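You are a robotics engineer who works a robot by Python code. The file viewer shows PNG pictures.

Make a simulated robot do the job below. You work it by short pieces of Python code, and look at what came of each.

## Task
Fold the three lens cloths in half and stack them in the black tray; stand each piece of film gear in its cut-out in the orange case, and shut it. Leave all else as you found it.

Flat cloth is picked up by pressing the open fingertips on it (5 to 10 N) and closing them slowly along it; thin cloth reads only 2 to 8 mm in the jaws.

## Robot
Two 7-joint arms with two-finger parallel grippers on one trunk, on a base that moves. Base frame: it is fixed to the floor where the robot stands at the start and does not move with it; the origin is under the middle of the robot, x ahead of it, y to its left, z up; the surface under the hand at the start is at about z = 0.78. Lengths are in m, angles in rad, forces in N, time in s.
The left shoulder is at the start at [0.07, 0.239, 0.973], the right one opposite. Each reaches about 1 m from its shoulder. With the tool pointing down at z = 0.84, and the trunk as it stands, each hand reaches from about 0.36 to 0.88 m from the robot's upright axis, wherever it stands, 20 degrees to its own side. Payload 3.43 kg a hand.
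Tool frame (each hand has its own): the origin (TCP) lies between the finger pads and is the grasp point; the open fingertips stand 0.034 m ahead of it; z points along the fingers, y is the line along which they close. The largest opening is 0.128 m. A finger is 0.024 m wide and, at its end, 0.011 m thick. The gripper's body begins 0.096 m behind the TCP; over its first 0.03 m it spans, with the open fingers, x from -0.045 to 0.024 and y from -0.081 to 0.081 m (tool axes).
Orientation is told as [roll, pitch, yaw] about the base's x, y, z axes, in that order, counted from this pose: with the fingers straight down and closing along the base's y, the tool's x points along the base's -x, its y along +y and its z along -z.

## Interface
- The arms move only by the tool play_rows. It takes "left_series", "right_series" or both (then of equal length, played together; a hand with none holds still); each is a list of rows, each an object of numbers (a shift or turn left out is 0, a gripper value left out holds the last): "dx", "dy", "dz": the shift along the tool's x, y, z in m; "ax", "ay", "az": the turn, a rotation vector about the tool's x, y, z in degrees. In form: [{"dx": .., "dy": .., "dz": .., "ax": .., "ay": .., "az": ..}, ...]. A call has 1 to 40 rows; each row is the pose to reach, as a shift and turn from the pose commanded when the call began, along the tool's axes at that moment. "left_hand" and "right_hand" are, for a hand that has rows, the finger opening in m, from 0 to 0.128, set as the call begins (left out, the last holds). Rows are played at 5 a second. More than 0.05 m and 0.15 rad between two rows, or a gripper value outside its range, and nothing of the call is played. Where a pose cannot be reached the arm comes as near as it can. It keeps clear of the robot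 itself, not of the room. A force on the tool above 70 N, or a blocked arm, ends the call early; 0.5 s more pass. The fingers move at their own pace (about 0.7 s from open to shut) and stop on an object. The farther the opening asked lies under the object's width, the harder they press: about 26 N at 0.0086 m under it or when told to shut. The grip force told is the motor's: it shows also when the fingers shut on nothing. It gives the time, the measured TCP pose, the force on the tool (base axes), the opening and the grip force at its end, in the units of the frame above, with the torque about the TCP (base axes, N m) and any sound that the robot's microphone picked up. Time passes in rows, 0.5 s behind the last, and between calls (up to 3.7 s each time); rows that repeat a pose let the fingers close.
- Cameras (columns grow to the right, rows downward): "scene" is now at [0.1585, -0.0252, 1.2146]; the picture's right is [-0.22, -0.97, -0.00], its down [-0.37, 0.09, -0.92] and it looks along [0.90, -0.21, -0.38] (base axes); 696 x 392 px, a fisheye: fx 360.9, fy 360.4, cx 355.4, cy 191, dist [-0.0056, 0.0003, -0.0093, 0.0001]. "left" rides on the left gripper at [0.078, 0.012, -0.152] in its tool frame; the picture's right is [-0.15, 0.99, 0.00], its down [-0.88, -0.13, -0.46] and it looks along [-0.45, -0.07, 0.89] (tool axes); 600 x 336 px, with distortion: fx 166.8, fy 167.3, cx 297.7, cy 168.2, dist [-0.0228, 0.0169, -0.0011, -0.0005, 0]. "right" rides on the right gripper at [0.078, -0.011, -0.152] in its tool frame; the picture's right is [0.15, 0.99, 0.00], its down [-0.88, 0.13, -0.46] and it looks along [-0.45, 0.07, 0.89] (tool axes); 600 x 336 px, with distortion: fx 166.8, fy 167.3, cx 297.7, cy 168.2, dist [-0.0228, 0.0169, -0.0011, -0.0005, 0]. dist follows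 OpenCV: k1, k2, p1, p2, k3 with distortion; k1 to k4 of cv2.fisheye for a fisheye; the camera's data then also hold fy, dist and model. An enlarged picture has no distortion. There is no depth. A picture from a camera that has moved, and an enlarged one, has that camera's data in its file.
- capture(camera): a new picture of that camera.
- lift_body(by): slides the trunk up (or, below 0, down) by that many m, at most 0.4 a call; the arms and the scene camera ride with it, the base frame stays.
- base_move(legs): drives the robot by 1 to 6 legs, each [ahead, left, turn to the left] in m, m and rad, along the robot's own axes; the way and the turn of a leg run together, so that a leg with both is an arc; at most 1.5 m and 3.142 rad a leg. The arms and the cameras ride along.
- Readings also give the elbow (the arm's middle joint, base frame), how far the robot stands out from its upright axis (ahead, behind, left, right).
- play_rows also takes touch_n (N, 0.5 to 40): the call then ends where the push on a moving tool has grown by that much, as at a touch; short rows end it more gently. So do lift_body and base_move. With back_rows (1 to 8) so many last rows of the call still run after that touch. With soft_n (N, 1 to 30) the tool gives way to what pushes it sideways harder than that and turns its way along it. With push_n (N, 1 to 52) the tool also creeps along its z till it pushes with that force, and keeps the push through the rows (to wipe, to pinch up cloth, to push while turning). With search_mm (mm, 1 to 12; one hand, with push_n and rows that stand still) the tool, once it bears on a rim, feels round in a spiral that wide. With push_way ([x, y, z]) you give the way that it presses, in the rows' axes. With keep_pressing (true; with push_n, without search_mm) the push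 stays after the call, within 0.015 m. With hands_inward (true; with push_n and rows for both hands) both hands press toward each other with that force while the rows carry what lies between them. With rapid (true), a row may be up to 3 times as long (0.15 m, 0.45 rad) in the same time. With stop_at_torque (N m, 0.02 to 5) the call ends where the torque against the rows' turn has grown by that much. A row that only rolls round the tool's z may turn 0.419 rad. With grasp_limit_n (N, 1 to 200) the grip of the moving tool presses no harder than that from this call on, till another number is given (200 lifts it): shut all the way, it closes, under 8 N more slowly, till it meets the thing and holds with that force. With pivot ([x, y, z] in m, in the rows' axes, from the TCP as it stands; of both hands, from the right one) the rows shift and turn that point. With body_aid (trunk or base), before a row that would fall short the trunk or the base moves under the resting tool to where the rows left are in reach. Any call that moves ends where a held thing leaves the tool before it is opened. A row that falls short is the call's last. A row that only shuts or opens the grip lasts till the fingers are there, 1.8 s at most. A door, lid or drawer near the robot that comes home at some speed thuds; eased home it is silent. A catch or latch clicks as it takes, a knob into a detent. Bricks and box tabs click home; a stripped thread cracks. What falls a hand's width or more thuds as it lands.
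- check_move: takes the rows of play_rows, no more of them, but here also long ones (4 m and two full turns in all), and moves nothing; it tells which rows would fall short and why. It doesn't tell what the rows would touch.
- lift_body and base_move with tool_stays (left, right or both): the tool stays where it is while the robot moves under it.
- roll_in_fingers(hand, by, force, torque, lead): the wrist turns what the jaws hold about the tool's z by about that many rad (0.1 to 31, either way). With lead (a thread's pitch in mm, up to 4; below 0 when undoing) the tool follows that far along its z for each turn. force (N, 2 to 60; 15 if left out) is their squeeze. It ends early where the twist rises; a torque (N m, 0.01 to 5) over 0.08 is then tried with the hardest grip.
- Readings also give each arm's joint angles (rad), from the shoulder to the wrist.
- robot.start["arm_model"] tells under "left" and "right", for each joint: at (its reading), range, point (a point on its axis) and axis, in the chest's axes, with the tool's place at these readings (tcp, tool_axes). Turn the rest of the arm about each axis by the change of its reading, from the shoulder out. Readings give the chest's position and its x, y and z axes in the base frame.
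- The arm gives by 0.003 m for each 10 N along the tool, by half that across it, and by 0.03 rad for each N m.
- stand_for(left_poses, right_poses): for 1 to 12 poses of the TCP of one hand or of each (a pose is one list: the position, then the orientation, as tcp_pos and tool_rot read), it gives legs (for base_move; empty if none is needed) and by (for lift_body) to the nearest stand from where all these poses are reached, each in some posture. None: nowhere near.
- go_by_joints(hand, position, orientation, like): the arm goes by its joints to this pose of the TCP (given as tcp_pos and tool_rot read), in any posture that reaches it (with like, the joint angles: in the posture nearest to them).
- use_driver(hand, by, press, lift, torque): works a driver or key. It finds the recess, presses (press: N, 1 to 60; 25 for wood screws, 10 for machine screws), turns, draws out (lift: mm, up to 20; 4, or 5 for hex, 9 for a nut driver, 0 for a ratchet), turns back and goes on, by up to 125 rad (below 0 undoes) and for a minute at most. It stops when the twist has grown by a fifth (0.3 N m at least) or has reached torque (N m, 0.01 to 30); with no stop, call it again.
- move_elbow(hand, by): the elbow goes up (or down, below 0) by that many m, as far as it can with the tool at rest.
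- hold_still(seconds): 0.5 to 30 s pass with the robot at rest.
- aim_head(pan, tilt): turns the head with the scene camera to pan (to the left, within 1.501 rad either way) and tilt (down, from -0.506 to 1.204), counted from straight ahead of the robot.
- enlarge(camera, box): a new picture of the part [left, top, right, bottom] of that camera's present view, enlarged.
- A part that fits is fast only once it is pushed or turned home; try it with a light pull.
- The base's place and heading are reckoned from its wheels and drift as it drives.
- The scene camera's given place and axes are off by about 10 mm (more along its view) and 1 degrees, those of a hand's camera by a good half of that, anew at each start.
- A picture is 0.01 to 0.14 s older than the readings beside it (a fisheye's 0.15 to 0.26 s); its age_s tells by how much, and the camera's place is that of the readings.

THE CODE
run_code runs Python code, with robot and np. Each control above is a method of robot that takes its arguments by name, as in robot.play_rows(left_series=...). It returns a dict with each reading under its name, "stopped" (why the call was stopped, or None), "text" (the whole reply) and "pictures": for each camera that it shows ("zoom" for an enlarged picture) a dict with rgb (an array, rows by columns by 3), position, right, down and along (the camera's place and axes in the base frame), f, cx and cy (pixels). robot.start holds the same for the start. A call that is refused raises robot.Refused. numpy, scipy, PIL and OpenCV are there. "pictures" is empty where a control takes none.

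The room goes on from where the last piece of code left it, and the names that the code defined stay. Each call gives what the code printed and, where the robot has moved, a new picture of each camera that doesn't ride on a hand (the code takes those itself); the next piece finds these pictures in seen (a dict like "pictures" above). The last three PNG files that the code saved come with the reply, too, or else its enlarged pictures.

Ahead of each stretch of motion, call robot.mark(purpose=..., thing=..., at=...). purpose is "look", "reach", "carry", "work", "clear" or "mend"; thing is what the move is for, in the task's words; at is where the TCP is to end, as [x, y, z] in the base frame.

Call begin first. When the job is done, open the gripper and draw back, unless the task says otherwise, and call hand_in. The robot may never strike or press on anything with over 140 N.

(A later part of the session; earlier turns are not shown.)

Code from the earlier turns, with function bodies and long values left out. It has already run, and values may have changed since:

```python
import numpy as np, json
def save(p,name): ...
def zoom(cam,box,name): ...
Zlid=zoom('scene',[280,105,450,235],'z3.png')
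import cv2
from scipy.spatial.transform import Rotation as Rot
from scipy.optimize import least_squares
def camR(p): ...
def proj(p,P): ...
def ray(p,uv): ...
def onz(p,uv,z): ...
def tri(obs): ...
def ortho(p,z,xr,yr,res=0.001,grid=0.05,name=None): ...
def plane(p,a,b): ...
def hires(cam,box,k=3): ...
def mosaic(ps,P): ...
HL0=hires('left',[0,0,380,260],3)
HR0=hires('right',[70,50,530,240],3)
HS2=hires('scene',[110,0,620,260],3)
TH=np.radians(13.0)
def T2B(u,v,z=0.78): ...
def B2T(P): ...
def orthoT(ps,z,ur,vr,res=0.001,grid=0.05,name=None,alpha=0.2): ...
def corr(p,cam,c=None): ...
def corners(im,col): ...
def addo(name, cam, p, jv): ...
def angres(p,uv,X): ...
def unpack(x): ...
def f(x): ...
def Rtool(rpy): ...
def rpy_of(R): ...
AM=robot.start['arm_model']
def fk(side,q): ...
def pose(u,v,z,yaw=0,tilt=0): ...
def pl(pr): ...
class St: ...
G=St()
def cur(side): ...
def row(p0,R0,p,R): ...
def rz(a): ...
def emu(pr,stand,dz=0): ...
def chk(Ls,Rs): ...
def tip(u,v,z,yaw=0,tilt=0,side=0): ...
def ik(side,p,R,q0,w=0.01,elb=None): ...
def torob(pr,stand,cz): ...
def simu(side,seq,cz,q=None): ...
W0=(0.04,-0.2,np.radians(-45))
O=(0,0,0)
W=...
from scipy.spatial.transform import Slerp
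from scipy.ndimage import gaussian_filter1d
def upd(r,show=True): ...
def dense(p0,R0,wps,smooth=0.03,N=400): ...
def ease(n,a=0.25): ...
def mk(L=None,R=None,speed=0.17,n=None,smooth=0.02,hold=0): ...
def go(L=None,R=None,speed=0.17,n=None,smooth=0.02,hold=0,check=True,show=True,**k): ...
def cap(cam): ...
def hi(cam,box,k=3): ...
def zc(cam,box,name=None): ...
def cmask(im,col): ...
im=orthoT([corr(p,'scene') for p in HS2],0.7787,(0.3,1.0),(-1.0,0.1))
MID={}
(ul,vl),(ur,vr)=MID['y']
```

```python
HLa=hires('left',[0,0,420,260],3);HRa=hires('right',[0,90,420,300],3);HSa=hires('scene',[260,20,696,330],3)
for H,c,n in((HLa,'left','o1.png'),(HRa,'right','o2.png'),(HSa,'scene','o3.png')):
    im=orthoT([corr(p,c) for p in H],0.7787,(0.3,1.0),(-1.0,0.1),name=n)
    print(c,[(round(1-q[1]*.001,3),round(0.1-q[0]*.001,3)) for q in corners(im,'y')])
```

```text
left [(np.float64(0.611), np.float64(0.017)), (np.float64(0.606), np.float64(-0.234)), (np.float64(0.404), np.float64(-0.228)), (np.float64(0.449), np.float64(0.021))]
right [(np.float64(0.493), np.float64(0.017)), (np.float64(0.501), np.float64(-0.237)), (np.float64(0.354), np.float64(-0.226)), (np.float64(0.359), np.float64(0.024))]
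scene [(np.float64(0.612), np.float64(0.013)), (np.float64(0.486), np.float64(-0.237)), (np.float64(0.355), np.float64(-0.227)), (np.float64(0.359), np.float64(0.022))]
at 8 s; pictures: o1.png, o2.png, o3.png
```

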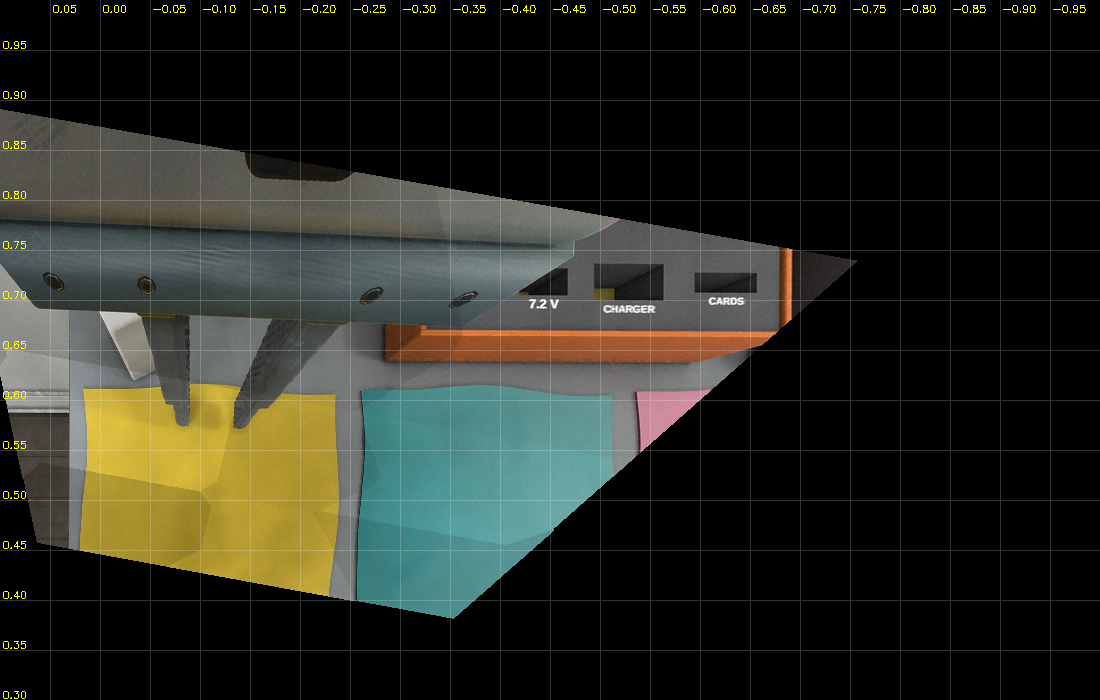

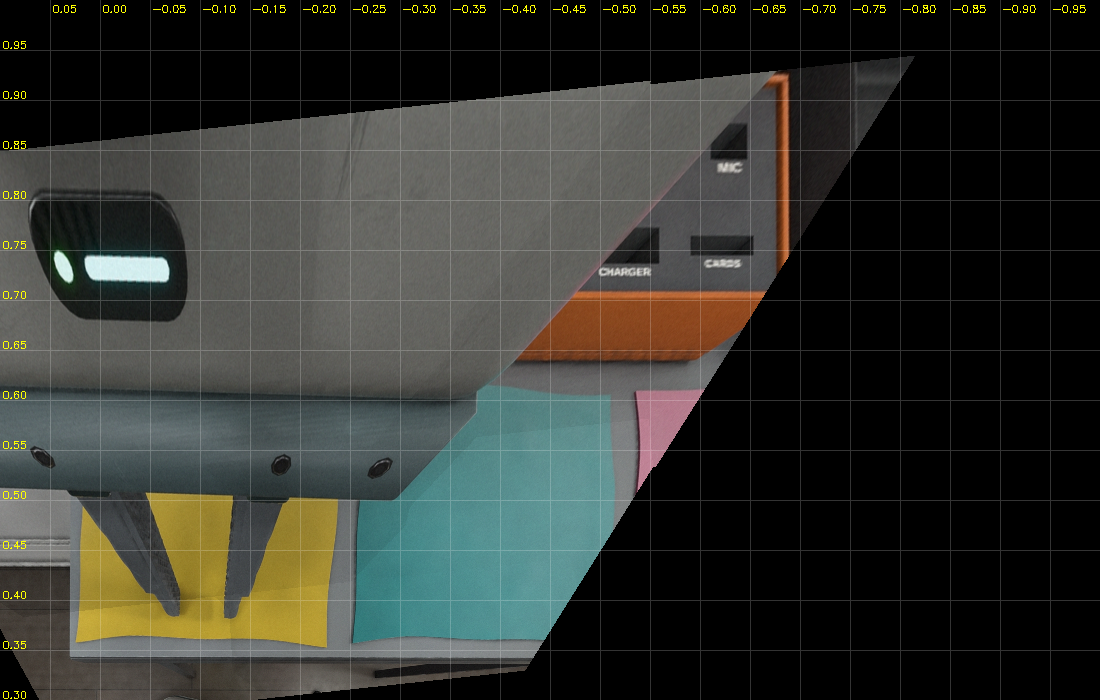

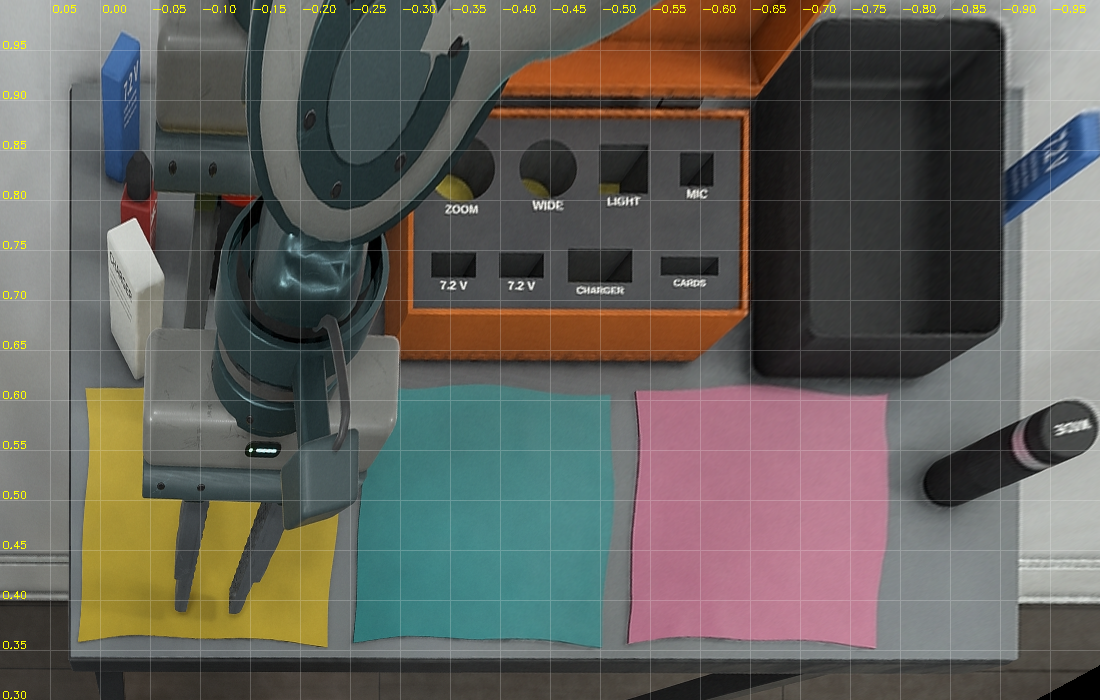

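```python
robot.mark(purpose='work',thing='yellow lens cloth',at=[float(x) for x in tip(ul,vl,0.78)[0]])
rows=[{'dz':0.005},{'dz':0.009},{'dz':0.012}]+[{'dz':0.013}]*6
upd(robot.play_rows(left_series=rows,right_series=rows,push_n=7))
```

```text
stopped: None clock 10.3 base [-0.0012, 0.0002, -0.004] chest z 0.9724
  left tcpT [ 0.5822 -0.108   0.815 ] tipT [ 0.5822 -0.108   0.781 ] rpy [ 0.   0.  -2.2] F [-0.5, 0.7, 6.3] w 0.0397 g 0.0 elb [0.444, 0.307, 1.173] q [2.103, 0.223, -2.119, 1.669, 2.089, -1.157, 1.377]
  right tcpT [ 0.3933 -0.102   0.8154] tipT [ 0.3933 -0.1021  0.7814] rpy [-0.2  0.1 -2.1] F [0.3, -0.2, 6.1] w 0.0397 g 0.0 elb [0.404, -0.294, 1.237] q [2.276, 0.195, -2.07, 2.204, -1.112, 0.953, -1.651]
   ["left joints allow a turn about the tool's z of: [4.538, -1.92]", "right joints allow a turn about the tool's z of: [5.585, -1.571]"]
at 10 s; pictures: scene
```

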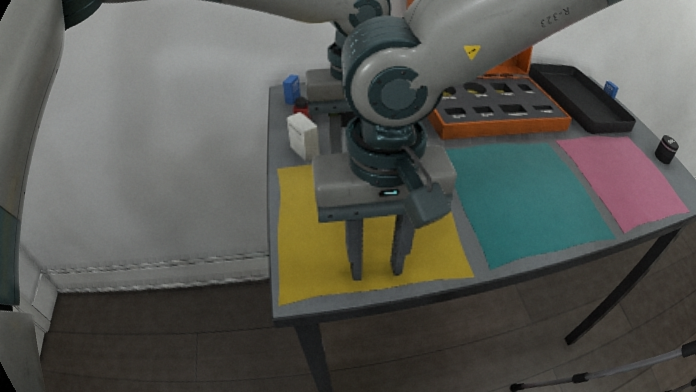

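```python
rows=[{'dz':0.0}]*9
upd(robot.play_rows(left_series=rows,right_series=rows,push_n=7,left_hand=0.0,right_hand=0.0,grasp_limit_n=7.5))
zc('left',[200,90,400,202],'l.png');zc('right',[200,90,400,202],'r.png');
```

```text
stopped: None clock 15.5 base [-0.0012, 0.0002, -0.004] chest z 0.9725
  left tcpT [ 0.582  -0.1086  0.815 ] tipT [ 0.5821 -0.1087  0.781 ] rpy [-0.2 -0.2 -1.8] F [-1.3, 0.9, 6.7] w 0.0024 g 8.1 elb [0.444, 0.308, 1.173] q [2.101, 0.225, -2.117, 1.672, 2.084, -1.155, 1.389]
  right tcpT [ 0.3928 -0.1019  0.8154] tipT [ 0.3928 -0.1019  0.7814] rpy [ 0.   0.  -2.1] F [-0.2, -0.1, 7.0] w 0.0024 g 8.4 elb [0.405, -0.295, 1.236] q [2.272, 0.197, -2.066, 2.206, -1.117, 0.955, -1.646]
   ["left joints allow a turn about the tool's z of: [4.538, -1.92]", "right joints allow a turn about the tool's z of: [5.585, -1.571]"]
at 16 s; pictures: scene, l.png, r.png
```

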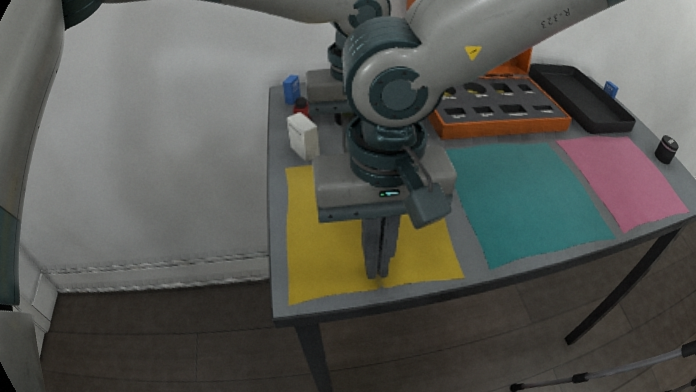

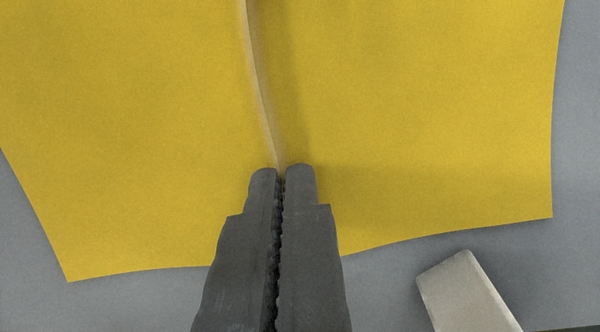

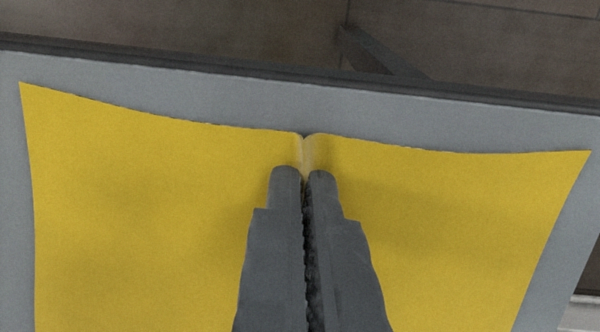

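```python
robot.mark(purpose='work',thing='yellow lens cloth',at=[float(x) for x in tip(ul,vl,0.95)[0]])
go(L=[tip(ul,vl,0.85,-2)],R=[tip(ur,vr,0.85,-2)],speed=0.06,left_hand=0.0,right_hand=0.0,grasp_limit_n=22)
save(cap('right'),'r0.png')
upd(robot.lift_body(by=0.1))
save(cap('left'),'l.png');save(cap('right'),'r.png')
```

```text
stopped: None clock 17.3 base [-0.0012, 0.0002, -0.004] chest z 0.9729
  left tcpT [ 0.5836 -0.1088  0.8807] tipT [ 0.5836 -0.1089  0.8467] rpy [-0.2  0.  -2.3] F [-1.5, -0.3, -0.4] w 0.0022 g 26.2 elb [0.429, 0.313, 1.198] q [2.166, 0.241, -2.046, 1.616, 2.155, -1.278, 1.335]
  right tcpT [ 0.3939 -0.1028  0.8815] tipT [ 0.3938 -0.1028  0.8475] rpy [ 0.   0.1 -2.1] F [0.0, 0.7, 0.4] w 0.0022 g 25.6 elb [0.38, -0.319, 1.259] q [2.346, 0.257, -1.967, 2.15, -0.969, 1.087, -1.744]
   ["left joints allow a turn about the tool's z of: [4.538, -2.094]", "right joints allow a turn about the tool's z of: [5.585, -1.396]"]
stopped: None clock 19.2 base [-0.0012, 0.0002, -0.004] chest z 1.0727
  left tcpT [ 0.5842 -0.1094  0.9797] tipT [ 0.5841 -0.1095  0.9457] rpy [-0.1  0.1 -2.3] F [-0.7, 0.1, -1.1] w 0.0022 g 26.2 elb [0.428, 0.311, 1.3] q [2.173, 0.234, -2.059, 1.614, 2.168, -1.269, 1.326]
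  right tcpT [ 0.3945 -0.1032  0.98  ] tipT [ 0.3944 -0.1032  0.946 ] rpy [ 0.   0.1 -2.1] F [0.2, 0.6, 0.1] w 0.0022 g 26.2 elb [0.379, -0.317, 1.361] q [2.351, 0.253, -1.976, 2.152, -0.965, 1.08, -1.749]
at 20 s; pictures: scene, r0.png, l.png, r.png
```

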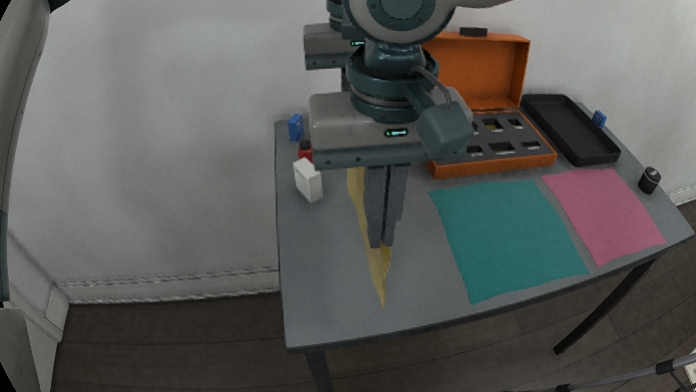

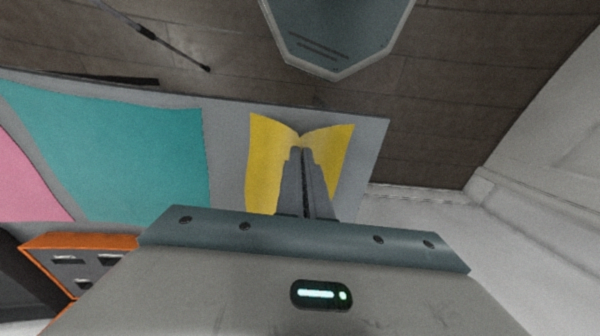

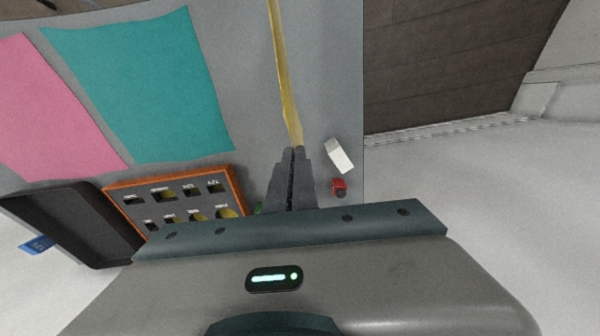

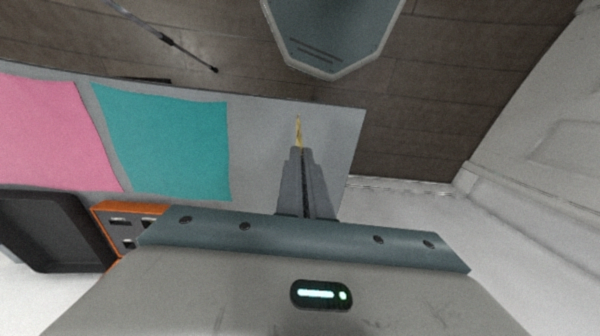

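```python
HLb=hires('left',[0,0,420,280],3);HSb=hires('scene',[260,20,696,300],3)
robot.mark(purpose='look',thing='tripod beside the table',at=list(cur('right')[0]))
upd(robot.aim_head(pan=-1.2,tilt=-0.05),False);
```

```text
at 22 s; pictures: scene, 144_zoom.png, 145_zoom.png, 146_zoom.png
```

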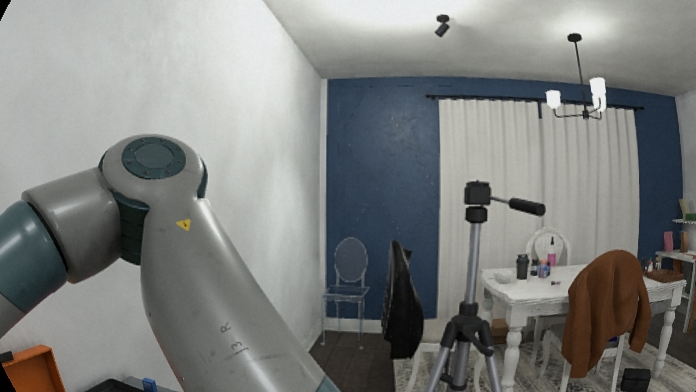

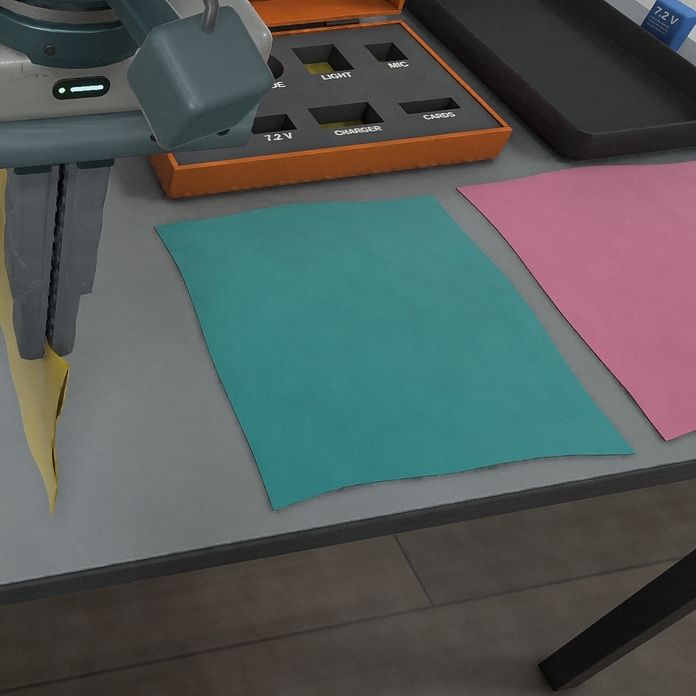

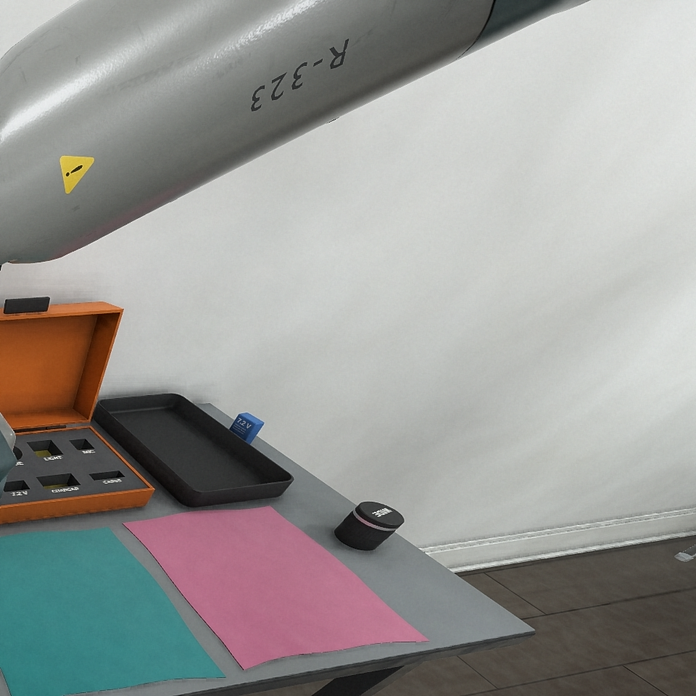

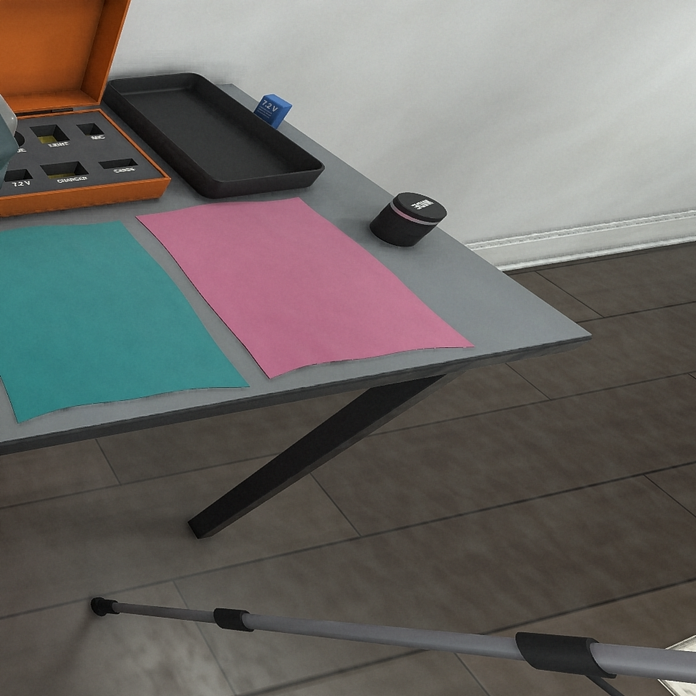

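```python
def leg(a,b):
    dth=b[2]-a[2];d=rz(-a[2])[:2,:2]@(np.array(b[:2])-np.array(a[:2]))
    if abs(dth)>1e-6:
        V=np.array([[np.sin(dth),-(1-np.cos(dth))],[1-np.cos(dth),np.sin(dth)]])/dth;d=np.linalg.solve(V,d)
    return [round(float(d[0]),4),round(float(d[1]),4),round(float(dth),4)]
def base(): return G.r['robot x, y, heading']
W=(0.2,-0.225,np.radians(-42))
robot.mark(purpose='carry',thing='yellow lens cloth',at=[0.655,-0.60,0.98])
upd(robot.aim_head(pan=0.25,tilt=0.72),False)
upd(robot.base_move(legs=[leg(base(),(0.06,-0.18,np.radians(-30)))]))
save(cap('right'),'r.png')
```

```text
stopped: None clock 26.2 base [0.0641, -0.1803, -0.528] chest z 1.0726
  left tcpT [ 0.4694 -0.5774  0.9805] tipT [ 0.4694 -0.5773  0.9465] rpy [  0.1   0.1 -32.4] F [-0.2, 0.2, 0.0] w 0.0022 g 26.0 elb [0.588, -0.127, 1.3] q [2.173, 0.234, -2.059, 1.613, 2.169, -1.274, 1.326]
  right tcpT [ 0.308  -0.4768  0.9813] tipT [ 0.308  -0.4769  0.9473] rpy [ -0.2   0.  -32.2] F [0.6, 0.2, -0.1] w 0.0022 g 25.6 elb [0.229, -0.645, 1.362] q [2.353, 0.251, -1.974, 2.152, -0.965, 1.082, -1.749]
at 27 s; pictures: scene, r.png
```

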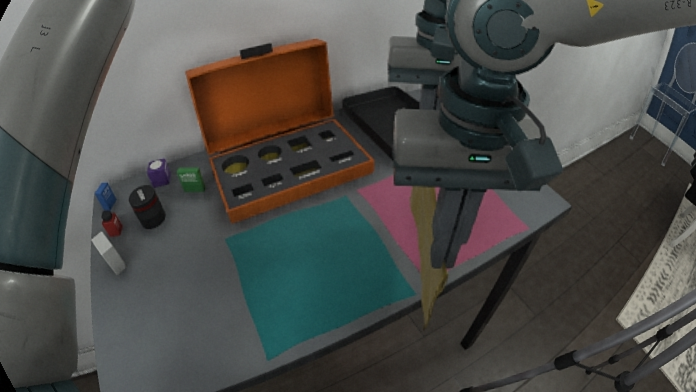

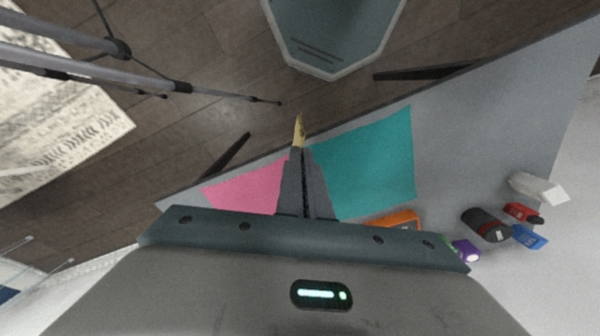

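```python
HSc=hires('scene',[80,30,420,300],3)
upd(robot.base_move(legs=[leg(base(),W)]))
HSd=hires('scene',[60,20,600,390],3)
for H,c,n in((HSc,'scene','o1.png'),(HSd,'scene','o2.png')):
    im=orthoT([corr(p,c) for p in H],0.7787,(0.3,1.0),(-1.0,0.1),name=n)
    for k in 'tp':
        try: print(k,[(round(float(1-q[1]*.001),3),round(float(0.1-q[0]*.001),3)) for q in corners(im,k)])
        except Exception as e: print(e)
save(cap('right'),'r.png')
```

```text
stopped: None clock 30.0 base [0.1949, -0.2222, -0.736] chest z 1.0726
  left tcpT [ 0.5006 -0.7374  0.9793] tipT [ 0.5005 -0.7372  0.9453] rpy [  0.1   0.3 -44.4] F [-0.5, 1.1, -0.8] w 0.0022 g 26.0 elb [0.722, -0.283, 1.3] q [2.171, 0.234, -2.059, 1.611, 2.169, -1.274, 1.325]
  right tcpT [ 0.3637 -0.6053  0.9805] tipT [ 0.3636 -0.6053  0.9465] rpy [ -0.1   0.1 -44.3] F [0.7, -0.3, 0.2] w 0.0022 g 25.9 elb [0.264, -0.714, 1.3611] q [2.353, 0.251, -1.974, 2.152, -0.963, 1.082, -1.749]
t [(0.61, -0.265), (0.603, -0.513), (0.351, -0.504), (0.358, -0.255)]
p [(0.608, -0.541), (0.611, -0.63), (0.38, -0.534), (0.378, -0.532)]
t [(0.609, -0.266), (0.601, -0.513), (0.348, -0.503), (0.357, -0.254)]
p [(0.605, -0.541), (0.598, -0.79), (0.365, -0.622), (0.353, -0.529)]
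at 32 s; pictures: scene, o1.png, o2.png, r.png
```

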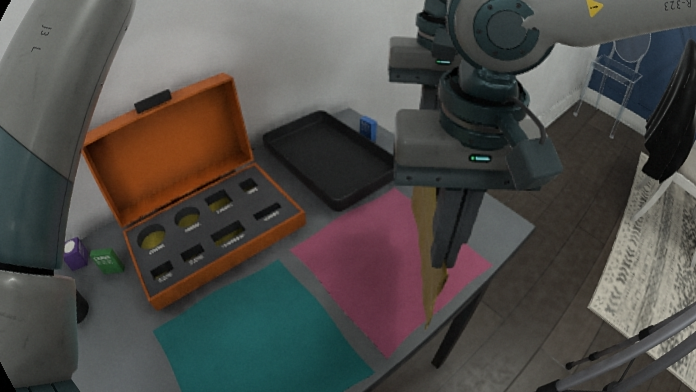

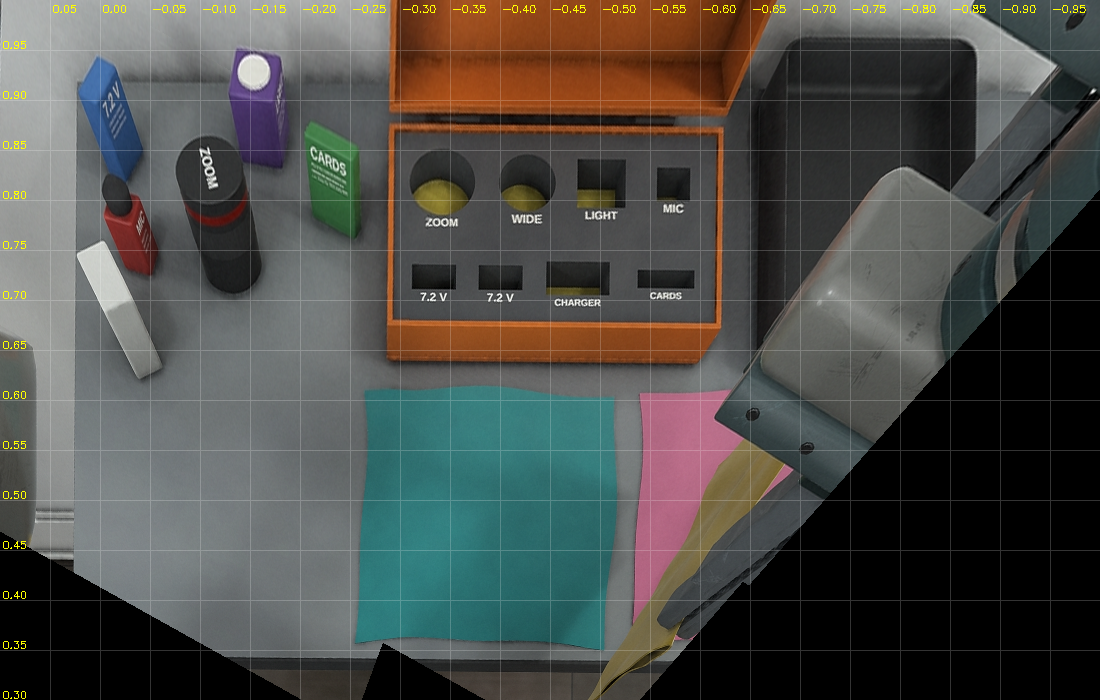

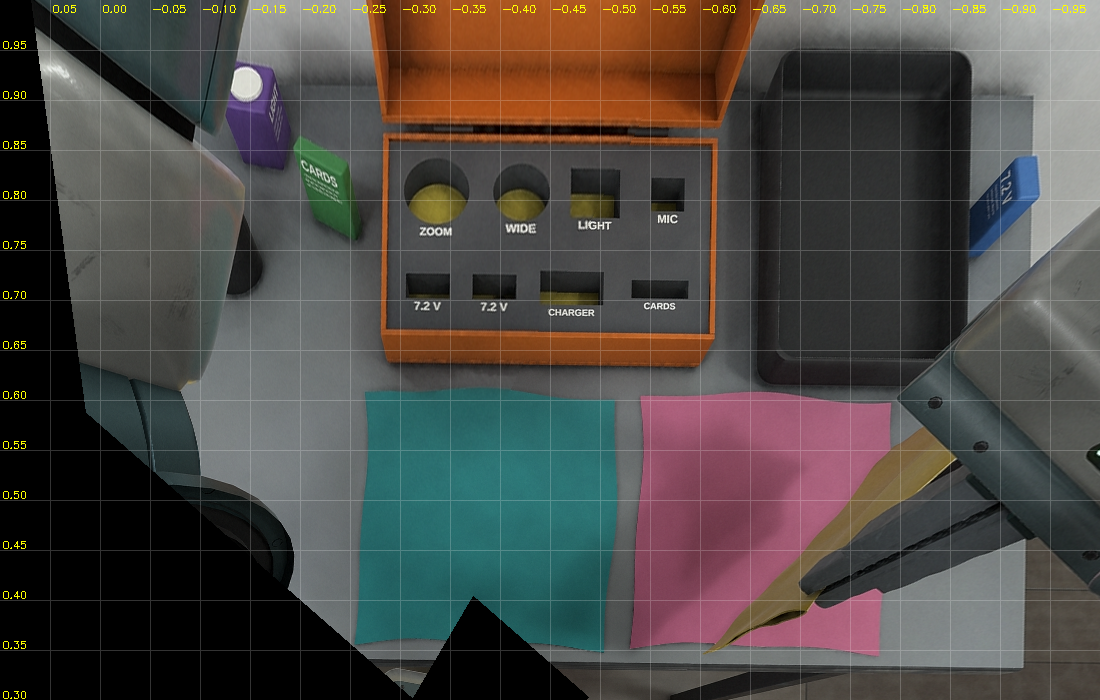

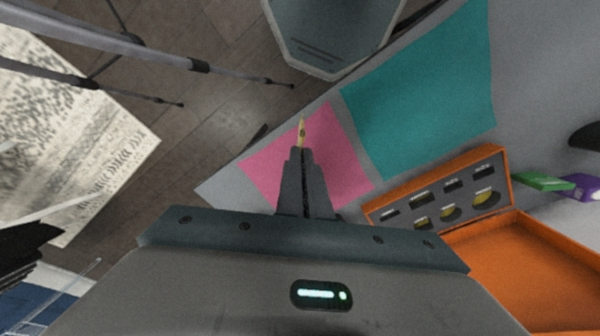

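```python
TH0=np.radians(13.0); OFF=np.zeros(3)
def T2B(u,v,z=0.78):
    u,v,z=np.broadcast_arrays(u,v,z); return np.stack([u*np.cos(TH)-v*np.sin(TH),u*np.sin(TH)+v*np.cos(TH),z],-1).astype(float)+OFF
def B2T(P):
    P=np.asarray(P,float)-OFF;return np.stack([P[...,0]*np.cos(TH)+P[...,1]*np.sin(TH),-P[...,0]*np.sin(TH)+P[...,1]*np.cos(TH),P[...,2]],-1)
def toT(p,th=None,off=None):
    th=TH if th is None else th; off=OFF if off is None else off
    q=dict(p);R=rz(-th);q['position']=R@(np.asarray(p['position'])-off)
    for k in('right','down','along'): q[k]=R@np.asarray(p[k])
    return q
def old(p,cam): return toT(corr(p,cam),TH0,np.zeros(3))
def reanchor(ref,seenT):
    global TH,OFF
    ref=np.array(ref)[:,:2];Bp=T2B(np.array(seenT)[:,0],np.array(seenT)[:,1])[:,:2]
    a=ref-ref.mean(0);b=Bp-Bp.mean(0);TH=np.arctan2((a[:,0]*b[:,1]-a[:,1]*b[:,0]).sum(),(a*b).sum())
    OFF=np.r_[Bp.mean(0)-rz(TH)[:2,:2]@ref.mean(0),0];print('TH',np.degrees(TH),'OFF',OFF,'res',np.round(T2B(ref[:,0],ref[:,1])[:,:2]-Bp,4).tolist())
REF={'t0':(.6098,-.2598),'t1':(.605,-.5069),'t2':(.3532,-.5),'t3':(.3578,-.251),'p0':(.6094,-.5348),'p1':(.6049,-.7844),'p2':(.3533,-.7761),'p3':(.3577,-.5265)}
reanchor([REF[k] for k in('t0','t1','t2','t3','p0','p1','p3')],[(0.609,-0.266),(0.601,-0.513),(0.348,-0.503),(0.357,-0.254),(0.605,-0.541),(0.598,-0.79),(0.353,-0.529)])
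Zlid2=toT(zc('scene',[75,60,255,240],'z1.png'))
orthoT([corr(p,'scene') for p in HSd],0.808,(0.58,0.96),(-0.95,-0.55),res=0.0005,grid=0.02,name='o1.png');
```

```text
TH 12.298231107739863 OFF [0.00171919 0.00186134 0.        ] res [[-0.0004, 0.0001], [-0.0002, 0.0001], [0.0011, 0.0004], [-0.0002, 0.0], [-0.0001, 0.0002], [-0.0006, -0.0005], [0.0004, -0.0003]]
at 32 s; pictures: z1.png, o1.png
```

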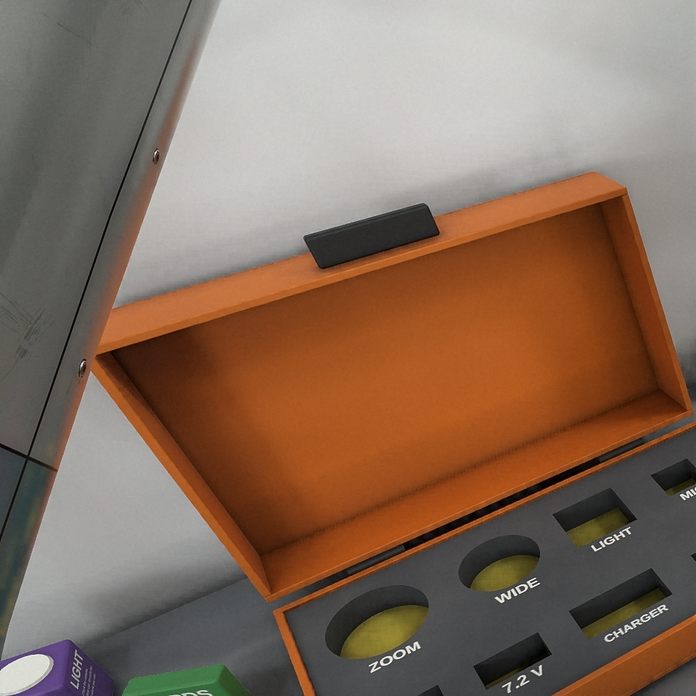

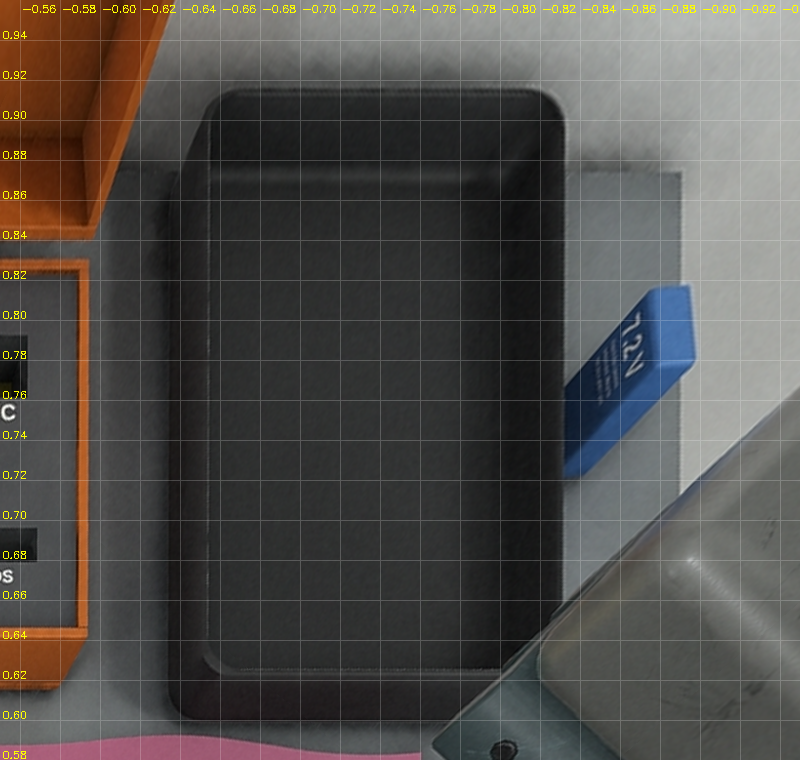

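```python
Zlid1=old(Zlid,'scene')
LID={}
for n,a,b in(('top right front',[580,177],[626,188]),('top right back',[531,169],[592,171]),('top left front',[94,237],[93,351]),('tab top right',[396,162],[428,204]),('tab top left',[285,172],[304,237]),('tab bottom right',[398,194],[440,233]),('bottom right',[579,464],[692,414]),('bottom left',[126,565],[270,601]),('case back left',[129,575],[274,610])):
    LID[n],e=tri([(Zlid1,a),(Zlid2,b)]);print(n,np.round(LID[n],4),e)
def pair(u,v,z,yaw=0,tilt=0,ry=0,d=0.19):
    a=np.radians(yaw);du,dv=np.cos(a)*d/2,np.sin(a)*d/2
    return tip(u+du,v+dv,z,yaw,tilt),tip(u-du,v-dv,z,yaw+ry,tilt)
def pairs(keys,sub=4):
    K=np.array(keys,float);out=[]
    for i in range(1,len(K)):
        for t in np.arange(1,sub+1)/sub: out.append(pair(*(K[i-1]*(1-t)+K[i]*t)))
    return [o[0] for o in out],[o[1] for o in out]
FZ=0.784
for tl in(8,12,15,18):
  for ry in(-8,-12):
    Lw,Rw=pairs([(0.432,-0.671,0.946,-44,0,0),(0.60,-0.675,0.94,-10,tl/2,0),(0.767,-0.675,0.93,0,tl,ry),(0.767,-0.675,0.889,0,tl,ry),(0.767,-0.785,0.795,0,tl,ry)])
    print(tl,ry,robot.check_move(**mk(Lw,Rw,n=35))['text'][:200])
```

```text
top right front [ 0.8499 -0.5916  1.001 ] [array([-0.1, -0.1]), array([0.1, 0.1])]
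top right back [ 0.8979 -0.5881  0.9974] [array([-0.9, -1.8]), array([1.3, 1.6])]
top left front [ 0.8576 -0.2859  0.998 ] [array([1.4, 2.7]), array([-2.9, -2.3])]
tab top right [ 0.8673 -0.4723  1.0191] [array([-0.4, -0.8]), array([0.7, 0.7])]
tab top left [ 0.8695 -0.4023  1.0196] [array([-0. , -0.1]), array([0.1, 0.1])]
tab bottom right [ 0.8629 -0.4716  1.0014] [array([-0.5, -1. ]), array([0.8, 0.9])]
bottom right [ 0.8242 -0.5886  0.8199] [array([-0.4, -0.5]), array([0.4, 0.4])]
bottom left [ 0.829  -0.2829  0.8175] [array([-0. , -0.1]), array([0.1, 0. ])]
case back left [ 0.8232 -0.2824  0.8141] [array([0., 0.]), array([-0., -0.])]
8 -8 every row is in reach
8 -12 every row is in reach
12 -8 every row is in reach
12 -12 every row is in reach
15 -8 every row is in reach
15 -12 every row is in reach
18 -8 every row is in reach
18 -12 every row is in reach
at 32 s; pictures: scene
```

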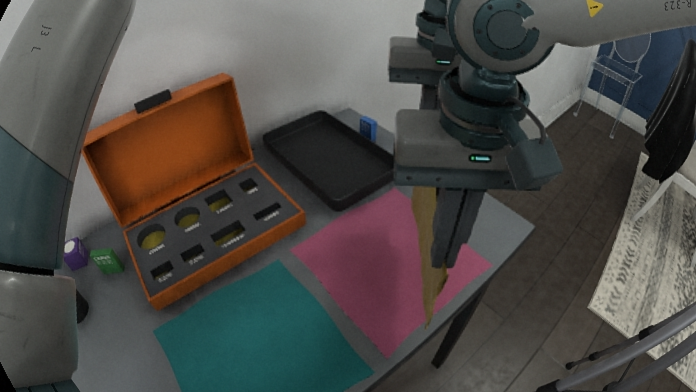

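```python
robot.mark(purpose='carry',thing='yellow lens cloth',at=[float(x) for x in pair(0.768,-0.68,0.91,0,10,-8)[0][0]])
Lw,Rw=pairs([(0.432,-0.671,0.946,-44,0,0),(0.60,-0.68,0.945,-12,4,0),(0.768,-0.68,0.94,0,10,-8),(0.768,-0.678,0.905,0,10,-8)])
go(Lw,Rw,speed=0.12,hold=2)
save(cap('left'),'l.png');save(cap('right'),'r.png')
Za=toT(zc('scene',[240,70,420,250],'z1.png'))
```

```text
stopped: None clock 36.2 base [0.1949, -0.2222, -0.736] chest z 1.073
  left tcpT [ 0.8561 -0.6775  0.9392] tipT [ 0.862  -0.6775  0.9057] rpy [ 0.  -9.9 -0.2] F [-0.2, 0.2, -0.6] w 0.0022 g 26.2 elb [0.806, -0.174, 1.216] q [2.007, 0.569, -2.14, 1.234, 1.847, -1.389, 1.499]
  right tcpT [ 0.6668 -0.6761  0.9393] tipT [ 0.6727 -0.6769  0.9058] rpy [  0.  -10.2  -8.1] F [1.5, 0.9, 0.0] w 0.0022 g 25.6 elb [0.44, -0.646, 1.218] q [1.948, -0.143, -1.887, 1.18, -1.157, 1.23, -2.716]
   ["left joints allow a turn about the tool's z of: [4.363, -1.571]", "right joints allow a turn about the tool's z of: [3.491, -0.175]"]
at 36 s; pictures: scene, l.png, r.png, z1.png
```

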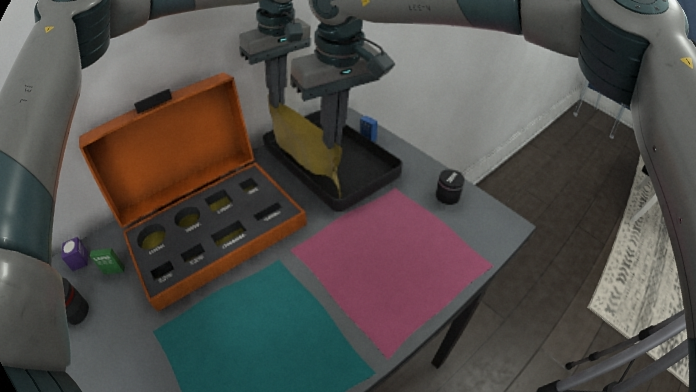

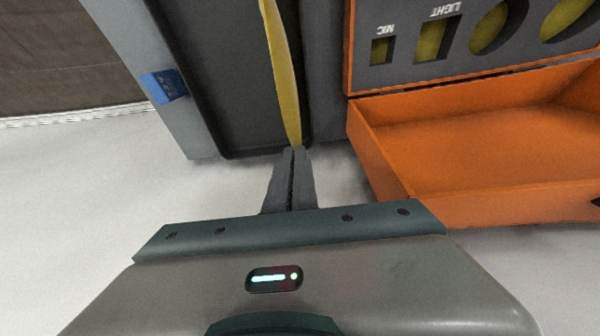

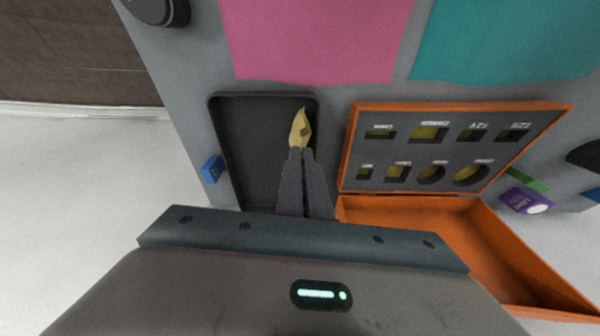

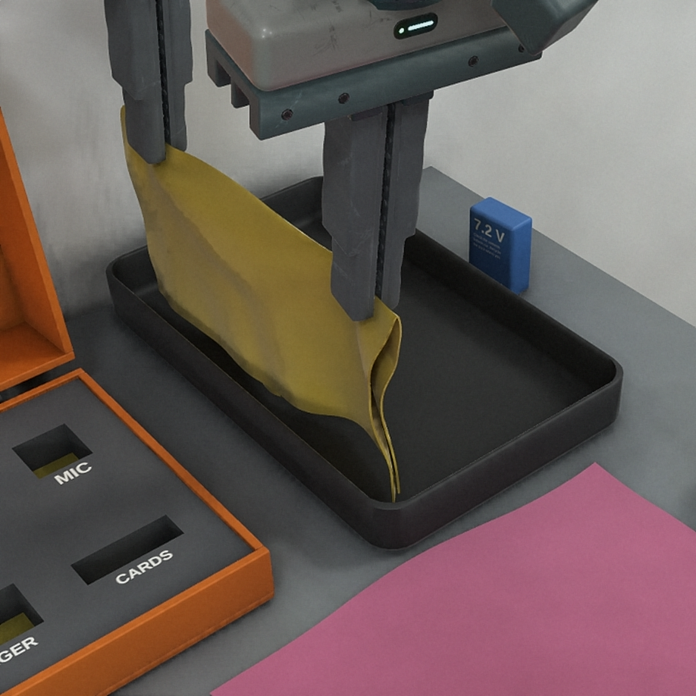

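```python
def onplane(p,uv,ax,val):
    d=ray(p,uv);o=np.asarray(p['position']);t=(val-o[ax])/d[:,ax];return o+d*t[:,None]
print(onplane(Za,[[396,500],[165,300],[300,410],[122,108],[400,318]],1,-0.677))
DS={}
def keep(name,cam,box,k=3): DS[name]=(cam,hires(cam,box,k),TH,OFF.copy())
def dsT(name): 
    cam,H,th,off=DS[name];return [toT(corr(p,cam),th,off) for p in H]
def dsB(name):
    cam,H,th,off=DS[name];out=[]
    for p in dsT(name):
        q=dict(p);q['position']=rz(TH)@p['position']+OFF
        for k in('right','down','along'): q[k]=rz(TH)@p[k]
        out.append(q)
    return out
for n,c,H in(('L0','left',HL0),('R0','right',HR0),('S2','scene',HS2),('La','left',HLa),('Ra','right',HRa),('Sa','scene',HSa),('Lb','left',HLb),('Sb','scene',HSb)): DS[n]=(c,H,TH0,np.zeros(3))
DS['Sd']=('scene',HSd,TH,OFF.copy())
keep('Lc','left',[120,0,600,230]);keep('Rc','right',[120,0,600,230])
Zr_=toT(zc('right',[230,70,370,150],'r.png'))
orthoT(dsB('Rc'),0.812,(0.58,0.96),(-0.95,-0.2),res=0.0007,name='o1.png');
```

```text
[[ 0.6474917  -0.677       0.78532821]
 [ 0.87985062 -0.677       0.78945049]
 [ 0.73401702 -0.677       0.79248364]
 [ 0.89035592 -0.677       0.91646215]
 [ 0.63895028 -0.677       0.9094219 ]]
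at 36 s; pictures: r.png, o1.png
```

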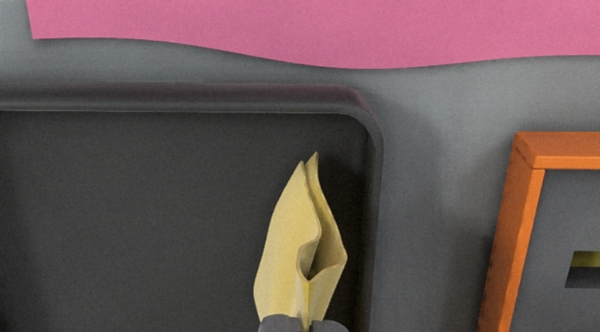

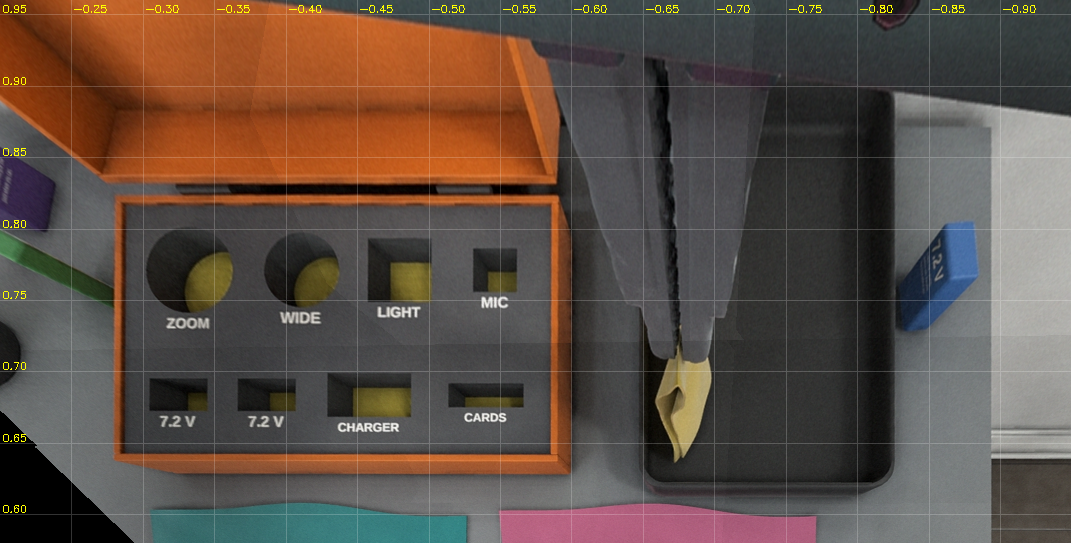

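```python
robot.mark(purpose='carry',thing='yellow lens cloth',at=[float(x) for x in pair(0.768,-0.79,0.795,0,10,-8)[0][0]])
Lw,Rw=pairs([(0.768,-0.678,0.905,0,10,-8),(0.768,-0.694,0.894,0,10,-8),(0.768,-0.717,0.874,0,10,-8),(0.768,-0.757,0.834,0,10,-8),(0.768,-0.79,0.797,0,10,-9)],sub=1)
go(Lw,Rw,speed=0.05,smooth=0.006)
save(cap('left'),'l.png');Zr_=toT(zc('right',[200,70,480,230],'r.png'))
Za=toT(zc('scene',[240,70,420,250],'z1.png'))
```

```text
stopped: None clock 40.0 base [0.1949, -0.2222, -0.736] chest z 1.0721
  left tcpT [ 0.8577 -0.7905  0.832 ] tipT [ 0.8636 -0.7906  0.7985] rpy [ -0.3 -10.    0.3] F [-2.6, -1.3, -0.1] w 0.0022 g 25.4 elb [0.776, -0.315, 1.114] q [1.709, 0.262, -2.082, 0.665, 1.861, -1.337, 1.319]
  right tcpT [ 0.6669 -0.7891  0.832 ] tipT [ 0.6726 -0.79    0.7985] rpy [ 0.  -9.8 -9.1] F [2.8, 1.1, 3.6] w 0.0022 g 26.0 elb [0.448, -0.675, 1.132] q [1.742, -0.106, -1.967, 0.948, -1.22, 1.173, -2.948]
   ["left joints allow a turn about the tool's z of: [4.189, -1.745]", "right joints allow a turn about the tool's z of: [6.109, 0.0]"]
at 40 s; pictures: scene, l.png, r.png, z1.png
```

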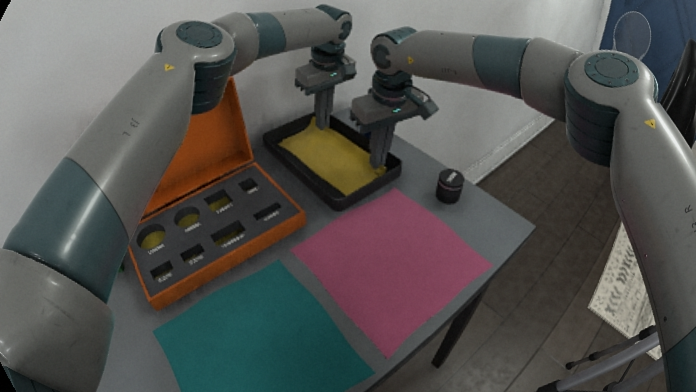

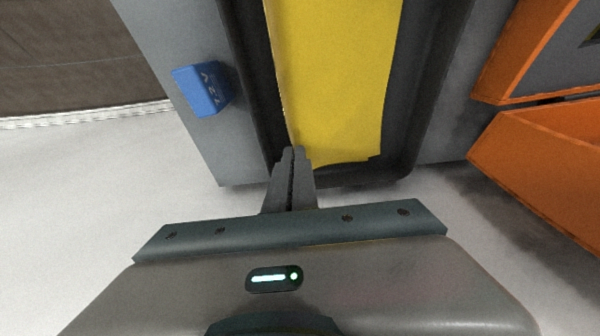

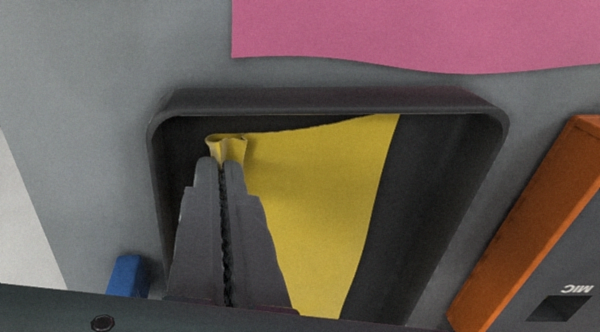

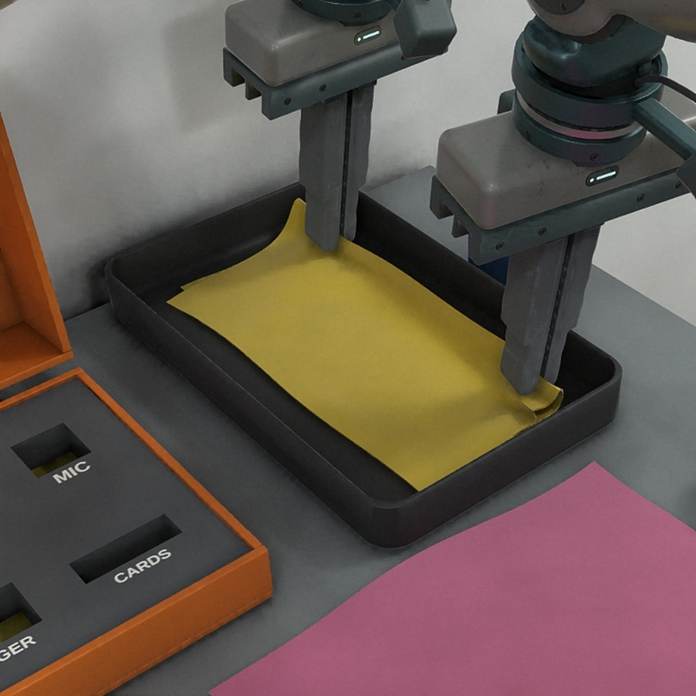

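```python
robot.mark(purpose='clear',thing='yellow lens cloth',at=[float(x) for x in pair(0.768,-0.79,0.86,0,10,-8)[0][0]])
rows=[{'dz':0.0}]*3
upd(robot.play_rows(left_series=rows,right_series=rows,left_hand=0.028,right_hand=0.028),False)
l,r_=pair(0.765,-0.79,0.85,0,10,-9)
go([l],[r_],speed=0.08)
Zr_=toT(zc('right',[200,70,480,230],'r.png'))
Za=toT(zc('scene',[240,70,420,250],'z1.png'))
```

```text
stopped: None clock 43.8 base [0.1949, -0.2222, -0.736] chest z 1.072
  left tcpT [ 0.8538 -0.7899  0.8832] tipT [ 0.8598 -0.7898  0.8497] rpy [  0.1 -10.1  -0.2] F [0.2, -0.1, -0.8] w 0.0281 g 0.0 elb [0.773, -0.312, 1.141] q [1.772, 0.265, -2.049, 0.675, 1.85, -1.417, 1.311]
  right tcpT [ 0.664  -0.7888  0.8826] tipT [ 0.6698 -0.7898  0.8491] rpy [ -0.3 -10.   -8.6] F [0.0, 0.2, -0.1] w 0.0281 g 0.0 elb [0.441, -0.677, 1.161] q [1.808, -0.091, -1.927, 0.967, -1.199, 1.234, -2.953]
   ["left joints allow a turn about the tool's z of: [4.189, -1.745]", "right joints allow a turn about the tool's z of: [6.109, 0.0]"]
at 44 s; pictures: scene, r.png, z1.png
```

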